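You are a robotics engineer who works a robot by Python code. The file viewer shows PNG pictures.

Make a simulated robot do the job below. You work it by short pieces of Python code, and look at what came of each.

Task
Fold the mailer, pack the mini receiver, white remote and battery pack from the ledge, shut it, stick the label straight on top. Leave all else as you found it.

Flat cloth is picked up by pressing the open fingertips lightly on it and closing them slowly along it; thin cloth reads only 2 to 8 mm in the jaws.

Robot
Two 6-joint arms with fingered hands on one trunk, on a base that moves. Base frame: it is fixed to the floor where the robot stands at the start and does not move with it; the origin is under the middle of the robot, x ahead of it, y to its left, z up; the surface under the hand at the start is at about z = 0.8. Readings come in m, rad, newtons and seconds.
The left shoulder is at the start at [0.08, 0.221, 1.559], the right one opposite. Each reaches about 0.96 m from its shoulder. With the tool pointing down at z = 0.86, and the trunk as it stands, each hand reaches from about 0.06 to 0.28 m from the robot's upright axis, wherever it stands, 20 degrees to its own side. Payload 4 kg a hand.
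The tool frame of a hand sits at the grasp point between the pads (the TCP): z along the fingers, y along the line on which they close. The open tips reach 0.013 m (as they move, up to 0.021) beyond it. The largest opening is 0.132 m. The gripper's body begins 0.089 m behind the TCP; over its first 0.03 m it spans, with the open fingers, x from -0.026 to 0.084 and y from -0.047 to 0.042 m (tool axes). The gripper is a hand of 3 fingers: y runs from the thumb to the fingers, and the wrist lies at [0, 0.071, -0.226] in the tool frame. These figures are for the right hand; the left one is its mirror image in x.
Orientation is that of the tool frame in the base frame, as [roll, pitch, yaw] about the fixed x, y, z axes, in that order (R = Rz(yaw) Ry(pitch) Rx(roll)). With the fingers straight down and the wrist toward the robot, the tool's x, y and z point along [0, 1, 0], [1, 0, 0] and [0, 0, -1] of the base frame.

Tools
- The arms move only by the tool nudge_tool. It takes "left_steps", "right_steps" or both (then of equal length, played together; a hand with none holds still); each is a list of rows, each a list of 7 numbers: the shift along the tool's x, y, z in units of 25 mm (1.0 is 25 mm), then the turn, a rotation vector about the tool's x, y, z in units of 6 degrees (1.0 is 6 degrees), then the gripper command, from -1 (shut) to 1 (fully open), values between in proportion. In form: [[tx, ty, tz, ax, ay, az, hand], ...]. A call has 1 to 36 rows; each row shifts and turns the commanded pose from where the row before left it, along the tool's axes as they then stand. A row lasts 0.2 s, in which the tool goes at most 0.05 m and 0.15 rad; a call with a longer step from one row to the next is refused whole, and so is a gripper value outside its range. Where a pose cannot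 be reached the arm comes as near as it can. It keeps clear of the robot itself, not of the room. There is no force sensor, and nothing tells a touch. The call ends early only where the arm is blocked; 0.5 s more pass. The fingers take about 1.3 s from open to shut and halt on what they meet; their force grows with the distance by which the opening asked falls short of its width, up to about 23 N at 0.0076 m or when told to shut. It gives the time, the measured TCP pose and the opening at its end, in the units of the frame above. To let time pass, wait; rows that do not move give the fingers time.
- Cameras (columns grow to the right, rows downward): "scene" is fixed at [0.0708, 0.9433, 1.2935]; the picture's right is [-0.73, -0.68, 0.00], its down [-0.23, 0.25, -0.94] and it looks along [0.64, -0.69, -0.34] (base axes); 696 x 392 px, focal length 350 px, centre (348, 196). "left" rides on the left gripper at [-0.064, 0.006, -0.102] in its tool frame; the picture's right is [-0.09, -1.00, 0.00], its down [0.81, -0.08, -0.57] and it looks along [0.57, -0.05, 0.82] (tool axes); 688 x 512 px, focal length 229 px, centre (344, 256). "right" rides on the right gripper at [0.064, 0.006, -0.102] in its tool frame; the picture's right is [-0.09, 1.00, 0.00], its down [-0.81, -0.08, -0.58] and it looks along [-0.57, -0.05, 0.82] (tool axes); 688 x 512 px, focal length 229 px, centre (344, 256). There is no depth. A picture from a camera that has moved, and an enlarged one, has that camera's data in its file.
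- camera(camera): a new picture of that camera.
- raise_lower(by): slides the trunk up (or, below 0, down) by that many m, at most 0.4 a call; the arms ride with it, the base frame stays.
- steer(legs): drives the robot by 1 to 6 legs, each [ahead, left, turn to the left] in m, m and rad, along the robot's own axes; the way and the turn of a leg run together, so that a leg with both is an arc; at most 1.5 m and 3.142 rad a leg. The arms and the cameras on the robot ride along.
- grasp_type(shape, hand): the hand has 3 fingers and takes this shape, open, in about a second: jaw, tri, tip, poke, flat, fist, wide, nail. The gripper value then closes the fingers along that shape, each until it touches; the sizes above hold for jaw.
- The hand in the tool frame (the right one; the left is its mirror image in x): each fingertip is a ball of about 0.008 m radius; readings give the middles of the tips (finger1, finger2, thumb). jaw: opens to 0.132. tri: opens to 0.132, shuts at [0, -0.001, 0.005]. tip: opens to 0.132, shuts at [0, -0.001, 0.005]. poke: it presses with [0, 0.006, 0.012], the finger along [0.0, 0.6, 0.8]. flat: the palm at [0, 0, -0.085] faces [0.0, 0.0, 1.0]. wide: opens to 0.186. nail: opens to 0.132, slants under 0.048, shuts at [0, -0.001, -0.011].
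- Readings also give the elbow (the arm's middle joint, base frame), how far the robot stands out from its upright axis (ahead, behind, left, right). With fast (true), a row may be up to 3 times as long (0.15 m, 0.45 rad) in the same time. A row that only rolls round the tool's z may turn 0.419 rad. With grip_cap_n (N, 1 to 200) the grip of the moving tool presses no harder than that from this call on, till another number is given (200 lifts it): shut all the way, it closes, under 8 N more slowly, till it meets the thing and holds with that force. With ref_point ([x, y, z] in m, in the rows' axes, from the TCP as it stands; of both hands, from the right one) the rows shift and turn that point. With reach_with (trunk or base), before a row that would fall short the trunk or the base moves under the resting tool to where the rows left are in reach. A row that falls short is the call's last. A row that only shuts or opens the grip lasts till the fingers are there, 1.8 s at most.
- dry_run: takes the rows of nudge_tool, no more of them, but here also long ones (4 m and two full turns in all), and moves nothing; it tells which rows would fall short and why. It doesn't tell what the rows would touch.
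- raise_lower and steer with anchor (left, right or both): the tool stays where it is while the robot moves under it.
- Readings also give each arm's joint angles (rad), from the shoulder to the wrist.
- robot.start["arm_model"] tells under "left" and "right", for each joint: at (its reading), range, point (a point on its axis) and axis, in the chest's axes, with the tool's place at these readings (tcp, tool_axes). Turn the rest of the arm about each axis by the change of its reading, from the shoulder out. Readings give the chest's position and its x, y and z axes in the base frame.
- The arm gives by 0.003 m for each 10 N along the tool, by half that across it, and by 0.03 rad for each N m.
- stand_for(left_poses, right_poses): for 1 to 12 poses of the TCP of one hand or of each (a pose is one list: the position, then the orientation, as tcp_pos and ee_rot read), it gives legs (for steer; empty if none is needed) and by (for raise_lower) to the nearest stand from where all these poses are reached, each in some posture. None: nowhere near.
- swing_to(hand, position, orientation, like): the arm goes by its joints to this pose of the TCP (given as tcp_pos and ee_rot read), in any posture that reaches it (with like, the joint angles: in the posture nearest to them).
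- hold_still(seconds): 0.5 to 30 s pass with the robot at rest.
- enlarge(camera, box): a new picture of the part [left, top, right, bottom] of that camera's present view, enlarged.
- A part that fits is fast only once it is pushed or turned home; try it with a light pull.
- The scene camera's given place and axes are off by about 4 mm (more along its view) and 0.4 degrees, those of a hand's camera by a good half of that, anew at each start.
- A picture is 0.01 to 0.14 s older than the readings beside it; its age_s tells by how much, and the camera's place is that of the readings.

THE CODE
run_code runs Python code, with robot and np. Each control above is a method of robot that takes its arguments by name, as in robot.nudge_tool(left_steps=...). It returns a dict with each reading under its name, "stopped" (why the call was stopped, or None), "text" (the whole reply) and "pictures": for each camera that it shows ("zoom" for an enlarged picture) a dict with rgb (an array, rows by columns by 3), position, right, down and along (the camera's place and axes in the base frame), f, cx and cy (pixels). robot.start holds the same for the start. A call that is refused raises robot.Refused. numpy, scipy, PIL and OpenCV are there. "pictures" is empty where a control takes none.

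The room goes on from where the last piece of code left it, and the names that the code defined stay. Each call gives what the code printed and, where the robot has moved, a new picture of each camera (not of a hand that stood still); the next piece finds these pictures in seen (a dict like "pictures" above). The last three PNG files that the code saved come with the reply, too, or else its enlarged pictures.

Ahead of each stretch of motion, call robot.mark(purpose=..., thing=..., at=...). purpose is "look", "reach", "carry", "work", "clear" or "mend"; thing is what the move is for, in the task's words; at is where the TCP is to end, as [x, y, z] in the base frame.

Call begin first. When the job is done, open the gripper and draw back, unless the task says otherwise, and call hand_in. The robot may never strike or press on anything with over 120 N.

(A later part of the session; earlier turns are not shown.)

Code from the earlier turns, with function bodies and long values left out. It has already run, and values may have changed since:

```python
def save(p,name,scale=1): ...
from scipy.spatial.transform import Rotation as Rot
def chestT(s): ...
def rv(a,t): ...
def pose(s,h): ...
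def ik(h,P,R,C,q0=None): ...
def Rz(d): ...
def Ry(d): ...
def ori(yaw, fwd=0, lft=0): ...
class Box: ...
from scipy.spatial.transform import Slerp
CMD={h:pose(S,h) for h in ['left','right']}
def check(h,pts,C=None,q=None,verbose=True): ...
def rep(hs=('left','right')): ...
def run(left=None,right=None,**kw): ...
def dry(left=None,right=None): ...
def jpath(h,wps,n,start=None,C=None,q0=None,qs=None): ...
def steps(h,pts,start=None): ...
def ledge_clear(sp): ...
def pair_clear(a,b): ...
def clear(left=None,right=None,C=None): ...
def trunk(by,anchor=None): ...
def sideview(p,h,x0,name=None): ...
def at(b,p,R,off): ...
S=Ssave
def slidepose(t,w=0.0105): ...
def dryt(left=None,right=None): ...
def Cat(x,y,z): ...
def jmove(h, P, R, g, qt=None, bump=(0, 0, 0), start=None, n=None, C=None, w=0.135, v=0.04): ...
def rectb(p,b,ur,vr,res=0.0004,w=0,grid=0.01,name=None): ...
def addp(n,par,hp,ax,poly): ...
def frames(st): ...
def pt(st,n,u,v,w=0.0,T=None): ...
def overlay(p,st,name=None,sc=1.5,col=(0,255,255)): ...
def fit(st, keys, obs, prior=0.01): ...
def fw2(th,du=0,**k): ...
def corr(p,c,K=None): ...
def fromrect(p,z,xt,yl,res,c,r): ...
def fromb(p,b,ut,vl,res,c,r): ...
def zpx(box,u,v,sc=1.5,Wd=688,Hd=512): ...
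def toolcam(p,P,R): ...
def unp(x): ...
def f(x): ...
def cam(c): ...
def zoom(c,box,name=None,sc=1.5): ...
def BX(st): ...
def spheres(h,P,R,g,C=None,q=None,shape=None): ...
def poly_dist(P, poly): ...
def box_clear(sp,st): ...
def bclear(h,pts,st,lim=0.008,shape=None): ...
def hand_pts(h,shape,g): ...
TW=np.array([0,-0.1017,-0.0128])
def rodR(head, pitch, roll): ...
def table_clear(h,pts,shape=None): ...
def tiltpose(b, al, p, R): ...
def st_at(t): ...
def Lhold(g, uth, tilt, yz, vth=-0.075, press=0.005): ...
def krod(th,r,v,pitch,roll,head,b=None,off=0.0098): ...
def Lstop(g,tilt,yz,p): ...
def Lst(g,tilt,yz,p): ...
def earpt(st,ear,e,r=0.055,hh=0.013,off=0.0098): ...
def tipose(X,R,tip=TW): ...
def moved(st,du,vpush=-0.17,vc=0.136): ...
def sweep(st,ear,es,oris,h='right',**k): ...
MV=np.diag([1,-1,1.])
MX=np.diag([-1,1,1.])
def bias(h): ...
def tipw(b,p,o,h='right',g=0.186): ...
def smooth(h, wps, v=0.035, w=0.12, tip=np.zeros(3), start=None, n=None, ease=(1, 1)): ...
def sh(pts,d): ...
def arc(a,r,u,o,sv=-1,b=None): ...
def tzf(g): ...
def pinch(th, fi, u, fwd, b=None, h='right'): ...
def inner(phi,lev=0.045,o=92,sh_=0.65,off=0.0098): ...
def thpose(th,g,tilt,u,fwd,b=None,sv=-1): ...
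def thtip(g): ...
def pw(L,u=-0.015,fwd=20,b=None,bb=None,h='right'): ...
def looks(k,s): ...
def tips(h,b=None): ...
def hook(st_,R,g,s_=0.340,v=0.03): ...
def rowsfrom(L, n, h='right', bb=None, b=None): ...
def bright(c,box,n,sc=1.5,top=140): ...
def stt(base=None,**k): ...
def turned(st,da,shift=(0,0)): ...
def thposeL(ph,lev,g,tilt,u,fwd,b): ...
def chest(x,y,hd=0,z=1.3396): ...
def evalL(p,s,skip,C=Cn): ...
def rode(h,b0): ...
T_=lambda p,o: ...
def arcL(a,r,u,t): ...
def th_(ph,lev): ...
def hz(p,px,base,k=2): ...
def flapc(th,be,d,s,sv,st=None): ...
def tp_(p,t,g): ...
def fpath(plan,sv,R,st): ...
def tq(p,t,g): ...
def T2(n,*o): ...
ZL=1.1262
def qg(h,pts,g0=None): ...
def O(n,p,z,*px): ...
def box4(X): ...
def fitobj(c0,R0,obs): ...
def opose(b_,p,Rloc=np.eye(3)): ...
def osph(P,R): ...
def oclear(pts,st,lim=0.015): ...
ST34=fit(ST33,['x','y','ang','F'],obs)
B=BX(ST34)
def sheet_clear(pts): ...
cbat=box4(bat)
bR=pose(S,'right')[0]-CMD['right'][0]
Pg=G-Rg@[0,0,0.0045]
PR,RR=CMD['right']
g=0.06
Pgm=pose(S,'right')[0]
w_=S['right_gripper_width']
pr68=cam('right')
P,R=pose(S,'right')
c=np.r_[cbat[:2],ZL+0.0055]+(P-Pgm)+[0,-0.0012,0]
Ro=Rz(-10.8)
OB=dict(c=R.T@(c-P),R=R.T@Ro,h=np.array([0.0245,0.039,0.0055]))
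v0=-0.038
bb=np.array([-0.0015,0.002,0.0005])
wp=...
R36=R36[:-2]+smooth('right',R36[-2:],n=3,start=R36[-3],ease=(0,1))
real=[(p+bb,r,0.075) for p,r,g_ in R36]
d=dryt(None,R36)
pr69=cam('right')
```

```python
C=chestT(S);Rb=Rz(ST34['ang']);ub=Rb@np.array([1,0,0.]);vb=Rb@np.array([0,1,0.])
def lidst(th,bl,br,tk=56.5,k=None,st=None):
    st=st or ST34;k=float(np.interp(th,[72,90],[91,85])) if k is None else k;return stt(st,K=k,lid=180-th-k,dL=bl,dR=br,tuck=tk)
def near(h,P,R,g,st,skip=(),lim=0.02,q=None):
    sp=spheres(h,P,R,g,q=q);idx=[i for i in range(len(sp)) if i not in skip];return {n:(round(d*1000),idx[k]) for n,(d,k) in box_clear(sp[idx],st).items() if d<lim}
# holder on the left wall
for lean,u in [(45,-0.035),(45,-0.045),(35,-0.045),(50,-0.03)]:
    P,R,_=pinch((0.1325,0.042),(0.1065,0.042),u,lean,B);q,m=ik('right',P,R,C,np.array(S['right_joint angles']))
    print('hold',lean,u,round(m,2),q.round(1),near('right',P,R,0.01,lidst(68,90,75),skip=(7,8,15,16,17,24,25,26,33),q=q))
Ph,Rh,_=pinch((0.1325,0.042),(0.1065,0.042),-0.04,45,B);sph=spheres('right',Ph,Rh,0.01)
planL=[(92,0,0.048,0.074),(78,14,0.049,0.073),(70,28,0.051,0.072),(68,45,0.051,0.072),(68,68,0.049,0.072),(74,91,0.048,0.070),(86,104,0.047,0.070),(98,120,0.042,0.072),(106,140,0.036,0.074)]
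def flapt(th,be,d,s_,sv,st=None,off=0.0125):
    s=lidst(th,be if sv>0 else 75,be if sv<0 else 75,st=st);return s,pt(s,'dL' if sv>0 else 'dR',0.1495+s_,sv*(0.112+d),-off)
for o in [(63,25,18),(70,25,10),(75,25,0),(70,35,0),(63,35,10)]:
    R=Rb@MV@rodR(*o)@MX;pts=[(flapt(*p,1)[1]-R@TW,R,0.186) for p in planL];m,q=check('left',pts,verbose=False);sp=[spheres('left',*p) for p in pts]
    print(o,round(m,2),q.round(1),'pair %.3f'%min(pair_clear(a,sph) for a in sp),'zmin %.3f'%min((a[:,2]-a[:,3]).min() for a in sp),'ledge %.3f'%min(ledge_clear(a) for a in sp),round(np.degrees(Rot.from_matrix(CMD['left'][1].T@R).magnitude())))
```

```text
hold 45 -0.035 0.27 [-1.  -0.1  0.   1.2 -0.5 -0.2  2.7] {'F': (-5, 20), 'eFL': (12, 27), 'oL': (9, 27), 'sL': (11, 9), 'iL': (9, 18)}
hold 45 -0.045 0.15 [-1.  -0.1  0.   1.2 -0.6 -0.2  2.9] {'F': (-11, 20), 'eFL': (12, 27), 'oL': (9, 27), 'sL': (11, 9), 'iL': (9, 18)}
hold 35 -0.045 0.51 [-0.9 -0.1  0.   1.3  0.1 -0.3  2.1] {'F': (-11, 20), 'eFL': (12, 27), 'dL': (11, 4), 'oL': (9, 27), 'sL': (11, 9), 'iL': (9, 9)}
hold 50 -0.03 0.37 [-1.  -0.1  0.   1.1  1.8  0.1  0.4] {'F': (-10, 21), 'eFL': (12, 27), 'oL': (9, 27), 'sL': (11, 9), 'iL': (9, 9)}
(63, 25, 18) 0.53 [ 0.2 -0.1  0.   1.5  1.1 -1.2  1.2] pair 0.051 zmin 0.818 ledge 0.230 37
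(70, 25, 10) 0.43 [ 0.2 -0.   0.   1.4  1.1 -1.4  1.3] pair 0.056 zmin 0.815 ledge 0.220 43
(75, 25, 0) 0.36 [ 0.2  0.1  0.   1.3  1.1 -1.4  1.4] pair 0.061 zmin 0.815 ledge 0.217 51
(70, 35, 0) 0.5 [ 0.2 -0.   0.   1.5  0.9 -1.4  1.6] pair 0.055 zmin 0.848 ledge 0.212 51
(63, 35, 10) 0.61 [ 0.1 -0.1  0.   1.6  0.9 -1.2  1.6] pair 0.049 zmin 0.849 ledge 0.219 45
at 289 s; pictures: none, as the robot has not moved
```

```python
def vgrip(th,be,sf,d,st_,vt,lean,st=None,k=None,tk=56.5):
    # right hand: nearer finger on the flap's outer face, thumb on the lid's outer face; lean = deg of tool z about the pinch line
    s=lidst(th,be,be,tk,k,st);F_=pt(s,'dR',0.1495+sf,-(0.112+d),-0.0098);T_=pt(s,'lid',0.1495+st_,vt,-0.0098)
    nf=pt(s,'dR',0.2,-0.14,-1)-pt(s,'dR',0.2,-0.14,0);Fm=F_.copy()
    for _ in range(6):
        y=Fm-T_;D=np.linalg.norm(y);y/=D;z0=np.array([0,0,-1.]);z0=z0-y*(z0@y);z0/=np.linalg.norm(z0);z=rv(y,np.radians(lean))@z0;x=np.cross(y,z);Fm=F_+0.012*x*np.sign(x@nf)
    g=D-0.017;R=np.c_[x,y,z];return s,((T_+Fm)/2-R@[0,0,tzf(g)],R,g)
for th,be,sf,d,st_,vt in [(90,80,0.115,0.035,0.115,-0.085),(85,98,0.115,0.035,0.115,-0.085),(65,98,0.115,0.035,0.095,-0.08),(45,96,0.115,0.035,0.07,-0.07),(32,92,0.115,0.03,0.045,-0.06)]:
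    for lean in (-30,-15,0,15,30):
        s,(P,R,g_)=vgrip(th,be,sf,d,st_,vt,lean);q,m=ik('right',P,R,C,np.array(S['right_joint angles']))
        print(th,lean,'g %.3f'%g_,'z',(Rb.T@R[:,2]).round(2),round(m,2),q[4:].round(1),near('right',P,R,g_,s,skip=(7,16,25,15,24,33),lim=0.006,q=q))
```

```text
90 -30 g 0.042 z [-0.36  0.36 -0.86] 0.46 [ 0.9 -1.5  2.2] {'lid': (6, 26)}
90 -15 g 0.042 z [-0.19  0.19 -0.96] 0.55 [ 0.8 -1.5  2.2] {'lid': (4, 26), 'dR': (5, 17)}
90 0 g 0.042 z [ 0.  0. -1.] 0.69 [ 0.5 -1.3  2.2] {'lid': (3, 26), 'dR': (4, 17)}
90 15 g 0.042 z [ 0.19 -0.19 -0.96] 0.77 [ 0.3 -1.1  2.2] {'lid': (1, 27), 'tuck': (4, 29), 'dR': (2, 17)}
90 30 g 0.042 z [ 0.36 -0.36 -0.86] 0.69 [ 0.  -1.   2.3] {'lid': (-4, 29), 'tuck': (-4, 29), 'dR': (-1, 18)}
85 -30 g 0.037 z [-0.25  0.46 -0.85] 0.58 [ 1.  -1.4  2.3] {}
85 -15 g 0.037 z [-0.1   0.27 -0.96] 0.69 [ 0.8 -1.3  2.3] {'lid': (5, 26)}
85 0 g 0.037 z [ 0.05  0.05 -1.  ] 0.66 [ 0.5 -1.2  2.3] {'lid': (4, 26), 'dR': (5, 17)}
85 15 g 0.037 z [ 0.2  -0.17 -0.97] 0.57 [ 0.2 -1.   2.4] {'lid': (3, 26), 'tuck': (1, 22), 'dR': (3, 17)}
85 30 g 0.037 z [ 0.34 -0.37 -0.87] 0.4 [-0.2 -0.9  2.6] {'lid': (1, 27), 'tuck': (-5, 22), 'dR': (1, 18)}
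65 -30 g 0.044 z [-0.29  0.42 -0.86] 0.58 [ 0.9 -1.4  2.3] {}
65 -15 g 0.044 z [-0.14  0.23 -0.96] 0.67 [ 0.7 -1.3  2.3] {'dR': (5, 17)}
65 0 g 0.044 z [ 0.01  0.02 -1.  ] 0.63 [ 0.5 -1.2  2.4] {'dR': (4, 17)}
65 15 g 0.044 z [ 0.17 -0.2  -0.97] 0.52 [ 0.2 -1.   2.5] {'lid': (5, 26), 'tuck': (0, 21), 'dR': (2, 17)}
65 30 g 0.044 z [ 0.31 -0.4  -0.86] 0.32 [-0.2 -0.9  2.7] {'lid': (4, 26), 'tuck': (-9, 21), 'dR': (0, 18)}
45 -30 g 0.062 z [-0.3   0.41 -0.86] 0.63 [ 0.9 -1.4  2.3] {}
45 -15 g 0.062 z [-0.15  0.21 -0.96] 0.68 [ 0.7 -1.2  2.3] {'dR': (5, 17)}
45 0 g 0.062 z [ 0.  0. -1.] 0.61 [ 0.5 -1.1  2.4] {'dR': (3, 17)}
45 15 g 0.062 z [ 0.16 -0.21 -0.97] 0.45 [ 0.1 -0.9  2.6] {'tuck': (-1, 20), 'dR': (1, 18)}
45 30 g 0.062 z [ 0.31 -0.4  -0.86] 0.18 [-0.3 -0.8  2.8] {'lid': (6, 26), 'tuck': (-11, 20), 'dR': (-2, 18)}
32 -30 g 0.083 z [-0.32  0.38 -0.87] 0.55 [ 0.9 -1.3  2.3] {}
32 -15 g 0.083 z [-0.18  0.19 -0.97] 0.65 [ 0.7 -1.2  2.4] {'dR': (4, 17)}
32 0 g 0.083 z [-0.02 -0.02 -1.  ] 0.56 [ 0.4 -1.   2.4] {'lid': (4, 19), 'dR': (3, 17)}
32 15 g 0.083 z [ 0.14 -0.23 -0.96] 0.38 [ 0.1 -0.9  2.6] {'lid': (-6, 20), 'tuck': (-4, 20), 'dR': (-4, 19)}
32 30 g 0.083 z [ 0.28 -0.42 -0.86] 0.1 [-0.4 -0.8  2.9] {'lid': (-4, 20), 'tuck': (-9, 20), 'dR': (-6, 19)}
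at 289 s; pictures: none, as the robot has not moved
```

```python
sts=[lidst(68,b_,75) for b_ in (45,70,90)]+[lidst(74,95,75),lidst(86,110,75)]
for lean in (32,36,40):
  for u,w in [(-0.035,0.05),(-0.045,0.055),(-0.05,0.058),(-0.04,0.058)]:
    P,R,_=pinch((0.1325,w),(0.1065,w),u,lean,B);q,m=ik('right',P,R,C,np.array(S['right_joint angles']));cl={}
    for s in sts:
        for n,(d,k) in near('right',P,R,0.01,s,skip=(7,8,15,16,17,24,25,26,33),q=q,lim=0.025).items():
            if n in('F','dL','tuck','lid') and d<cl.get(n,(99,))[0]: cl[n]=(d,k)
    print(lean,u,w,round(m,2),q[4:].round(2),cl)
```

```text
32 -0.035 0.05 0.54 [ 0.27 -0.42  2.03] {'F': (3, 20), 'tuck': (12, 4), 'dL': (5, 4)}
32 -0.045 0.055 0.58 [ 0.22 -0.43  2.1 ] {'F': (0, 19), 'tuck': (10, 4), 'dL': (15, 4)}
32 -0.05 0.058 0.6 [ 0.19 -0.44  2.13] {'F': (-3, 19), 'tuck': (10, 4), 'dL': (21, 4)}
32 -0.04 0.058 0.58 [ 0.24 -0.44  2.07] {'F': (6, 20), 'tuck': (6, 4), 'dL': (14, 4)}
36 -0.035 0.05 0.52 [ 0.15 -0.34  2.12] {'F': (0, 20), 'tuck': (15, 4), 'dL': (11, 4)}
36 -0.045 0.055 0.56 [ 0.09 -0.35  2.19] {'F': (-2, 20), 'tuck': (15, 4), 'dL': (21, 4)}
36 -0.05 0.058 0.58 [ 0.06 -0.36  2.23] {'F': (-5, 19), 'tuck': (15, 4)}
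36 -0.04 0.058 0.56 [ 0.11 -0.36  2.16] {'F': (3, 20), 'tuck': (10, 4), 'dL': (20, 4)}
40 -0.035 0.05 0.5 [-0.03 -0.26  2.27] {'F': (-2, 20), 'tuck': (20, 4), 'dL': (16, 4)}
40 -0.045 0.055 0.54 [-0.11 -0.28  2.35] {'F': (-4, 20), 'tuck': (21, 4)}
40 -0.05 0.058 0.56 [-0.14 -0.29  2.39] {'F': (-7, 19), 'tuck': (23, 4)}
40 -0.04 0.058 0.54 [-0.07 -0.29  2.31] {'F': (0, 20), 'tuck': (16, 4)}
at 289 s; pictures: none, as the robot has not moved
```

```python
bR=np.array([-0.001,0.0025,0.001]);bL=pose(S,'left')[0]-CMD['left'][0];print(bL)
PR,RR=CMD['right']
R37=[(PR-[0,0,0.0012],RR,g),(PR-[0,0,0.0012],RR,0.088),(PR+[0,0,0.003],RR,0.088),(PR+[0,0,0.016],RR,0.088)]
Ph,Rh,_=pinch((0.1325,0.055),(0.1065,0.055),-0.030,37,B)
wp=[(*B.pose((-0.022,-0.015,0.078),ori(-90,12)),0.075),(*B.pose((-0.035,0.05,0.104),ori(-90,27)),0.055),(*B.pose((-0.042,0.112,0.102),ori(-90,36)),0.046),(Ph+[0,0,0.02]-0.005*ub,Rh,0.046),(Ph,Rh,0.046)]
R38=qg('right',smooth('right',sh(wp,-bR),v=0.028,start=R37[-1]),0.088)
RsL=Rb@MV@rodR(66,28,14)@MX;slL=Slerp([0,1],Rot.from_matrix([CMD['left'][1],RsL]))
def tl(p,t,g): R=slL(t).as_matrix();return (B.p(*p)-R@(TW if g>0.185 else thtip(g)),R,g)
P,R=pose(S,'left');print(B.inv(P+R@thtip(0.05)))
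wp=[tl((0.03,0.215,0.27),0.35,0.10),tl((0.075,0.225,0.195),0.8,0.165),tl((0.108,0.20,0.152),1,0.186),tl((0.113,0.160,0.146),1,0.186)]
L16=smooth('left',sh(wp,-bL),v=0.03,tip=TW,n=len(R37+R38))
s0=lidst(95,1,75);check('right',R37+R38);check('left',L16);bclear('right',sh(R38,bR),s0,lim=0.015);bclear('left',sh(L16,bL),s0,lim=0.02);clear(L16,R37+R38)
print([round(p[2],3) for p in R38],[round(p[2],3) for p in L16]);print(dryt(L16,R37+R38))
```

```text
[-0.0015  0.0002 -0.0014]
[0.0051 0.1787 0.3269]
right rows 13 min margin 0.52 at 0 max dq 0.16 q end [-0.89 -0.07  0.    1.31  0.15 -0.33  2.1 ]
left rows 13 min margin 0.29 at 0 max dq 0.13 q end [ 0.34  0.11  0.    1.27  1.05 -1.39  1.21]
right near: {'F': '7mm row8 sph20'}
left near: {'dL': '3mm row12 sph28'}
clear ledgeL,ledgeR,pair,zL,zR [0.205 0.199 0.134 0.85  0.796] at [12  3 12 12  0]
[0.084, 0.075, 0.067, 0.059, 0.053, 0.053, 0.046, 0.046, 0.046] [0.057, 0.072, 0.086, 0.101, 0.116, 0.131, 0.146, 0.161, 0.171, 0.179, 0.186, 0.186, 0.186]
every row is in reach
at 289 s; pictures: scene
```

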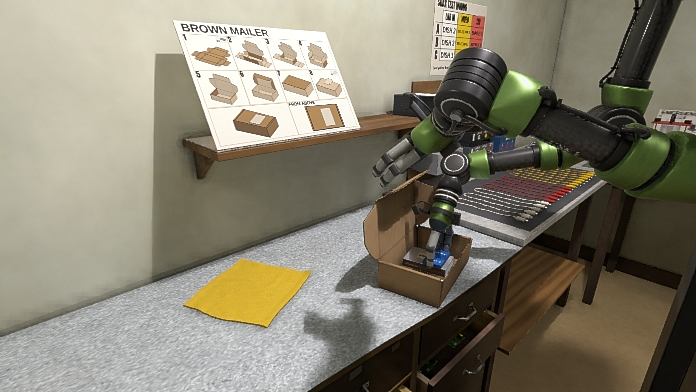

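```python
robot.mark(purpose='clear',thing='battery pack',at=R37[-1][0].tolist());run(None,R37)
L16=smooth('left',sh(wp,-bL),v=0.03,tip=TW,n=12)
robot.mark(purpose='reach',thing='mailer: hold the left wall, thumb behind the left dust flap',at=Ph.tolist())
run(L16,R38);pz70,pr70,pl70=looks(70,s0);tips('right');tips('left')
```

```text
right P [0.466  0.1732 0.8305] err mm [-3.   2.3 -0.4] rot deg [ 0.1 -0.4 -0. ] w 0.0868
left P [0.5237 0.4751 0.8771] err mm [-1.2 -0.5 -4. ] rot deg [-0.1  0.2  0.3] w 0.1846
right P [0.4198 0.3233 0.837 ] err mm [-3.2  2.4  2.4] rot deg [ 0.  -0.2 -0. ] w 0.0471
right 0.0471 [[-0.0231, 0.0892, 0.0631], [-0.042, 0.0892, 0.0481], [-0.0326, 0.1511, 0.0575]]
left 0.1846 [[0.0804, 0.3507, 0.0819], [0.0567, 0.3447, 0.0776], [0.1137, 0.1587, 0.1448]]
at 294 s; pictures: scene, right, left, z70.png, r70.png, l70.png
```

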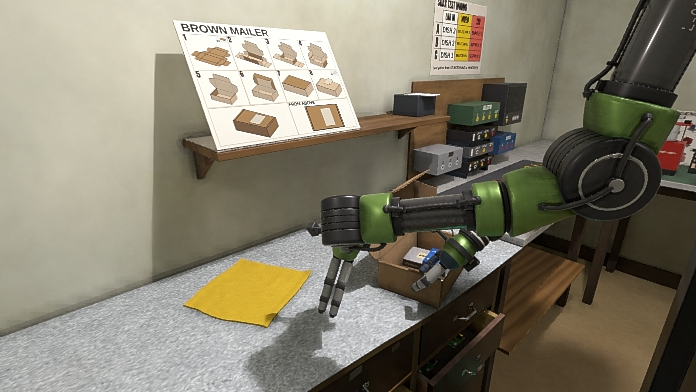

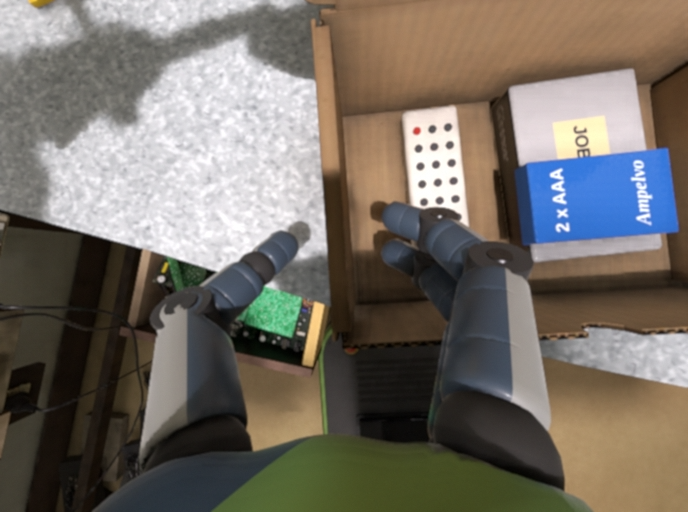

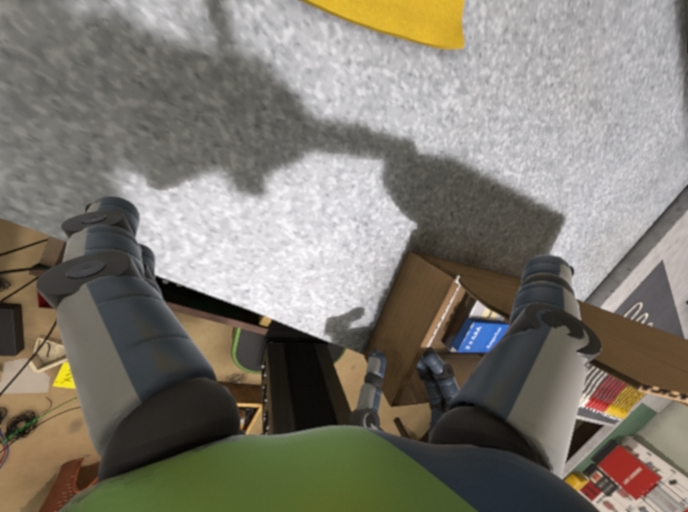

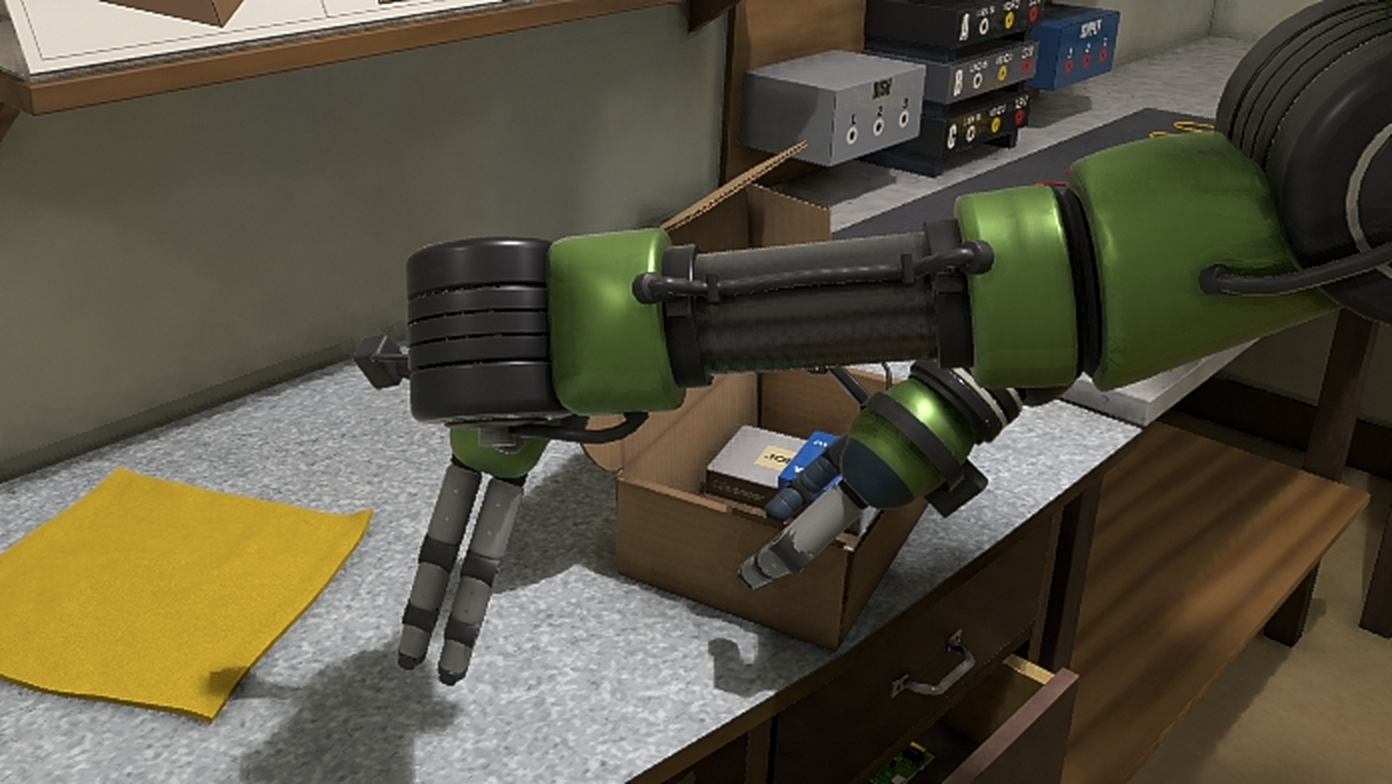

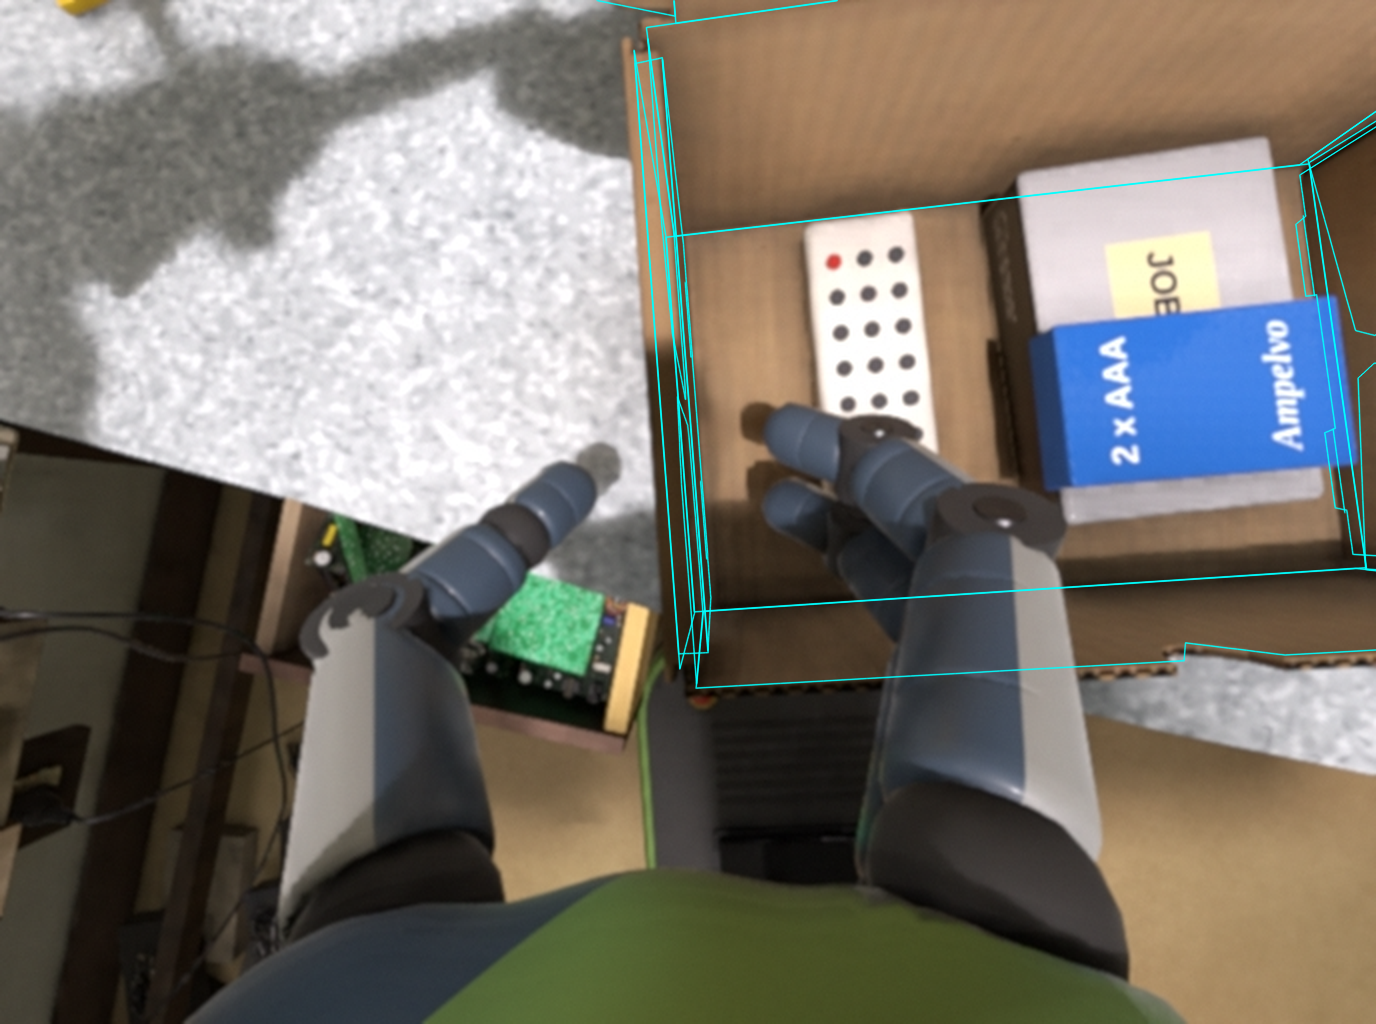

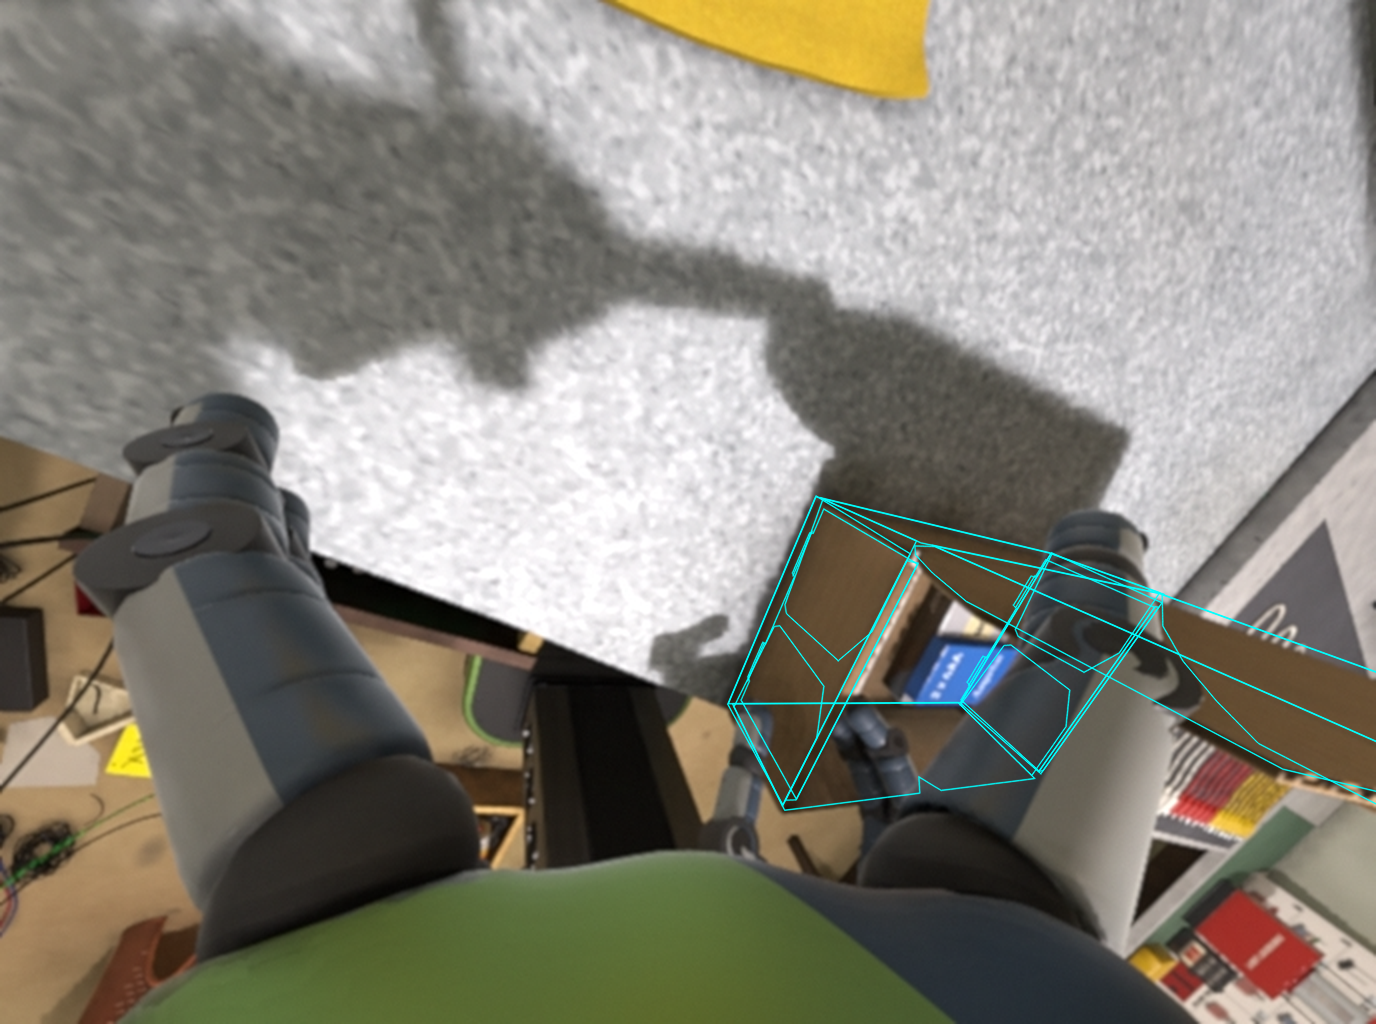

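```python
bL=pose(S,'left')[0]-CMD['left'][0];PR,RR=CMD['right']
R39=[(PR+0.0005*vb,RR,0.0),(PR+0.0005*vb-[0,0,0.002],RR,0.0)]
robot.mark(purpose='reach',thing='mailer: hold the left wall',at=Ph.tolist());run(None,R39,grip_cap_n=20);tips('right')
planL=[(84,8,0.048,0.074),(72,25,0.050,0.073),(68,45,0.050,0.072),(68,68,0.049,0.072),(73,91,0.047,0.071)]
wp=[(flapt(*p,1)[1]-RsL@TW,RsL,0.186) for p in planL];print([B.inv(p+r@TW).round(3).tolist() for p,r,g_ in wp])
L17=smooth('left',sh(wp,-bL),v=0.014,tip=TW);check('left',L17);clear(L17);table_clear('left',L17)
robot.mark(purpose='work',thing='mailer: crease the left dust flap',at=L17[-1][0].tolist())
run(L17,grip_cap_n=23);s=flapt(*planL[-1],1)[0];pz71,pr71,pl71=looks(71,s);tips('left');tips('right')
```

```text
right P [0.4209 0.3242 0.8348] err mm [-2.   2.8  2.2] rot deg [-0.1 -0.2 -0. ] w 0.005
right 0.005 [[-0.0213, 0.1102, 0.0613], [-0.04, 0.1108, 0.0465], [-0.0307, 0.1314, 0.055]]
[[0.078, 0.161, 0.146], [0.043, 0.163, 0.138], [0.024, 0.156, 0.128], [0.01, 0.142, 0.123], [0.01, 0.124, 0.126]]
left rows 11 min margin 0.53 at 0 max dq 0.04 q end [ 0.34 -0.18  0.    1.54  1.06 -1.37  1.18]
clear ledgeL,ledgeR,pair,zL,zR [0.211 0.33  0.037 0.83  0.812] at [ 0  0 10  8  0]
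left table clear 59mm row10 sph16
left P [0.4263 0.4221 0.8631] err mm [-3.3  0.2 -0.3] rot deg [-0.2  0.2  0.4] w 0.1845
left 0.1845 [[-0.0251, 0.316, 0.0677], [-0.0488, 0.31, 0.0634], [0.0088, 0.1237, 0.1311]]
right 0.0052 [[-0.0216, 0.1104, 0.0612], [-0.0402, 0.1111, 0.0464], [-0.031, 0.1316, 0.0549]]
at 300 s; pictures: scene, right, left, z71.png, r71.png, l71.png
```

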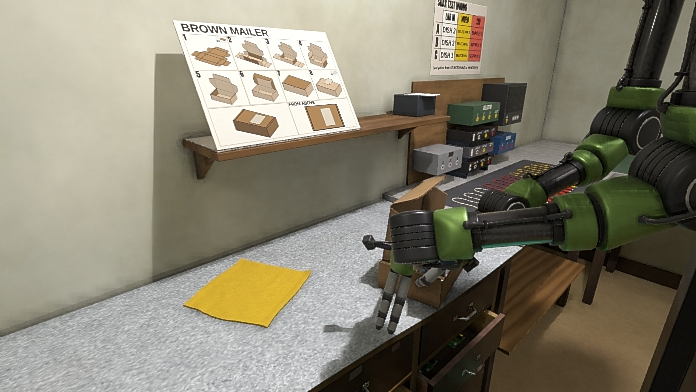

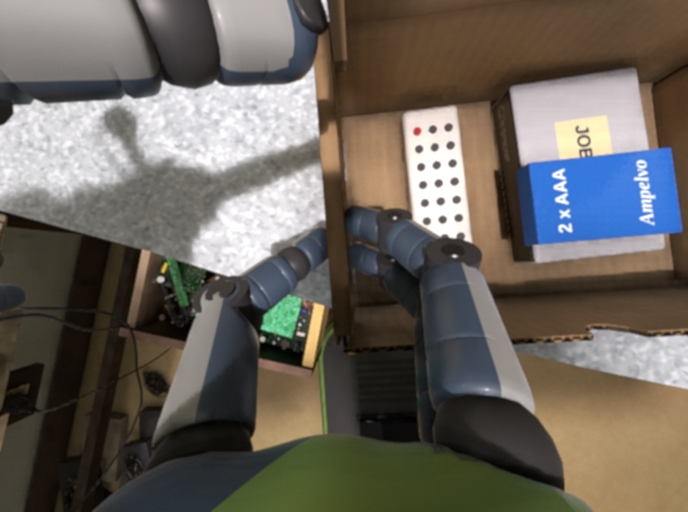

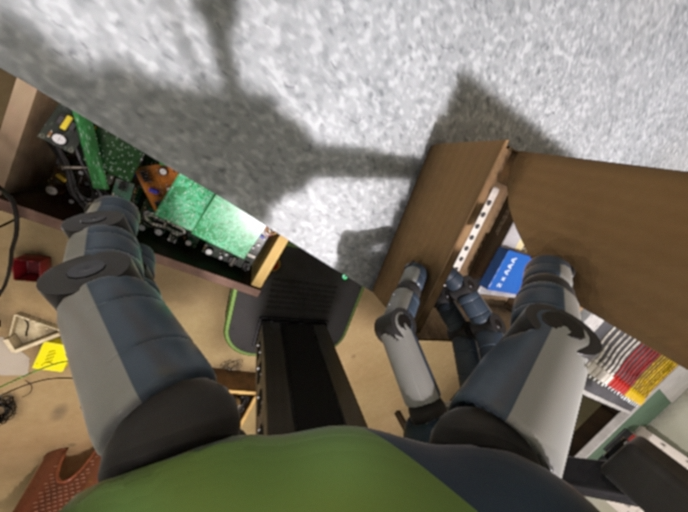

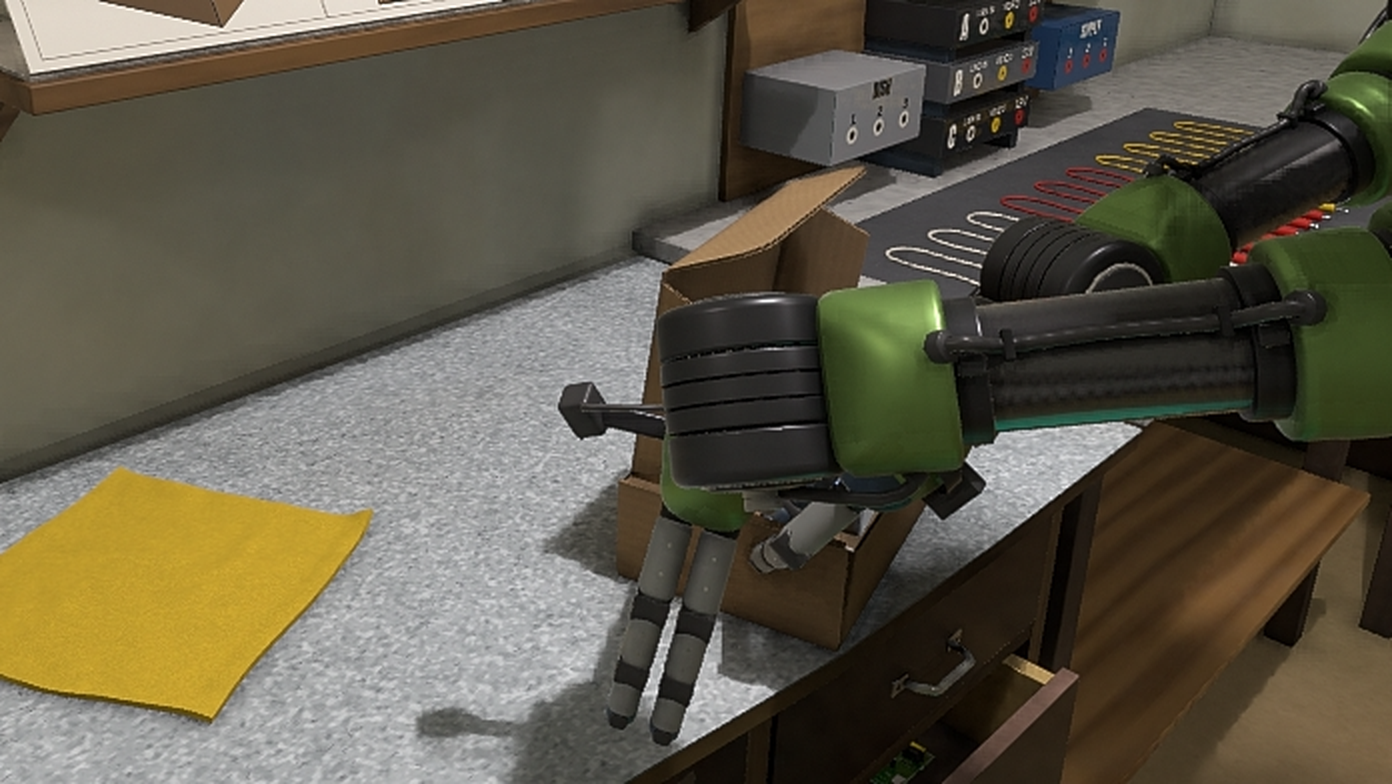

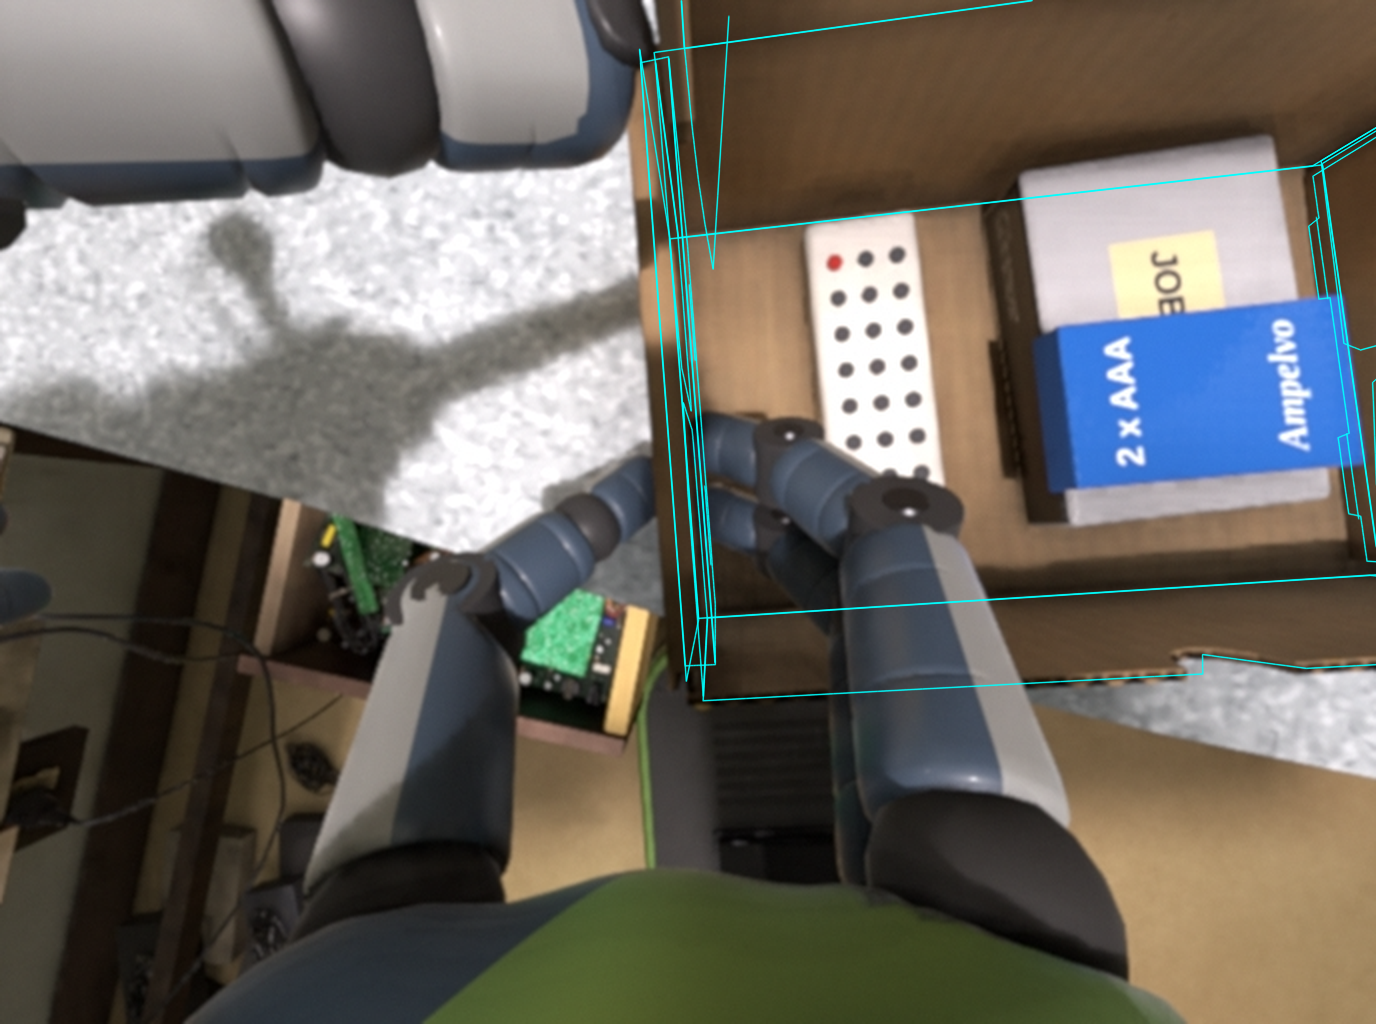

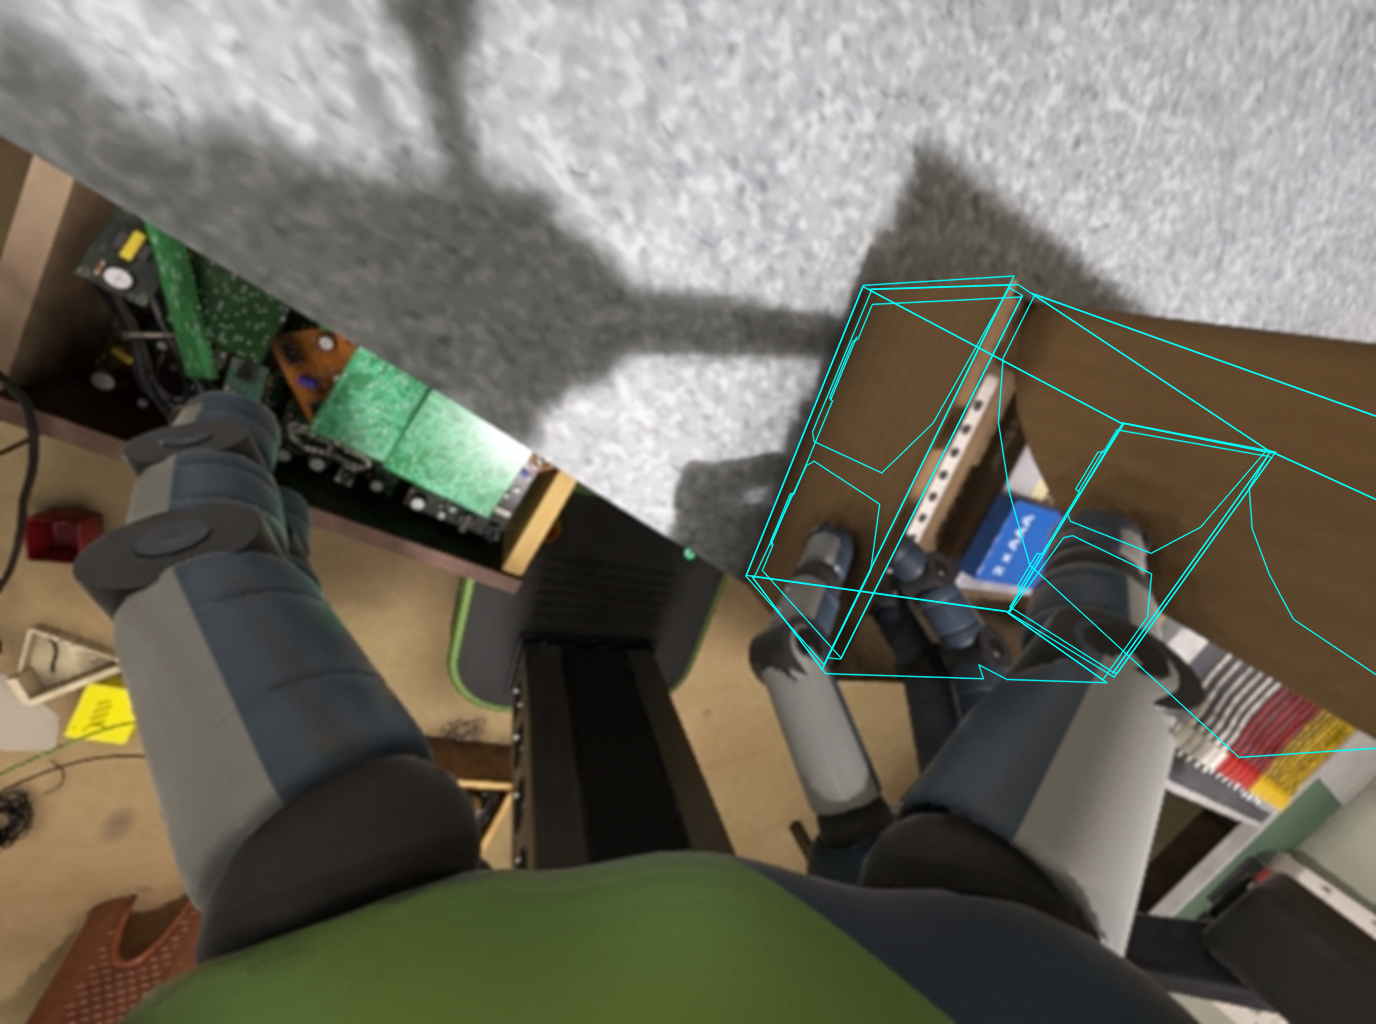

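```python
bL=pose(S,'left')[0]-CMD['left'][0]
wp=[(B.p(*p)-RsL@TW,RsL,0.186) for p in [(0.024,0.117,0.136),(0.043,0.108,0.144),(0.062,0.099,0.150),(0.077,0.092,0.152)]]
L18=smooth('left',sh(wp,-bL),v=0.014,tip=TW);check('left',L18);clear(L18)
robot.mark(purpose='work',thing='mailer: crease the left dust flap past square',at=L18[-1][0].tolist())
run(L18);s=lidst(104,138,75);pz72,pr72,pl72=looks(72,s);tips('left');tips('right')
```

```text
left rows 7 min margin 0.64 at 0 max dq 0.03 q end [ 0.19 -0.04  0.    1.46  1.05 -1.28  1.32]
clear ledgeL,ledgeR,pair,zL,zR [0.219 0.33  0.038 0.835 0.812] at [6 0 0 0 0]
left P [0.5008 0.4032 0.8856] err mm [-2.8  1.  -0.4] rot deg [-0.2  0.1 -0.1] w 0.1849
left 0.1849 [[0.0456, 0.2841, 0.0903], [0.0219, 0.2783, 0.0859], [0.0778, 0.0914, 0.1556]]
right 0.0051 [[-0.0208, 0.1103, 0.0611], [-0.0394, 0.111, 0.0463], [-0.0302, 0.1315, 0.0548]]
at 302 s; pictures: scene, left, z72.png, r72.png, l72.png
```

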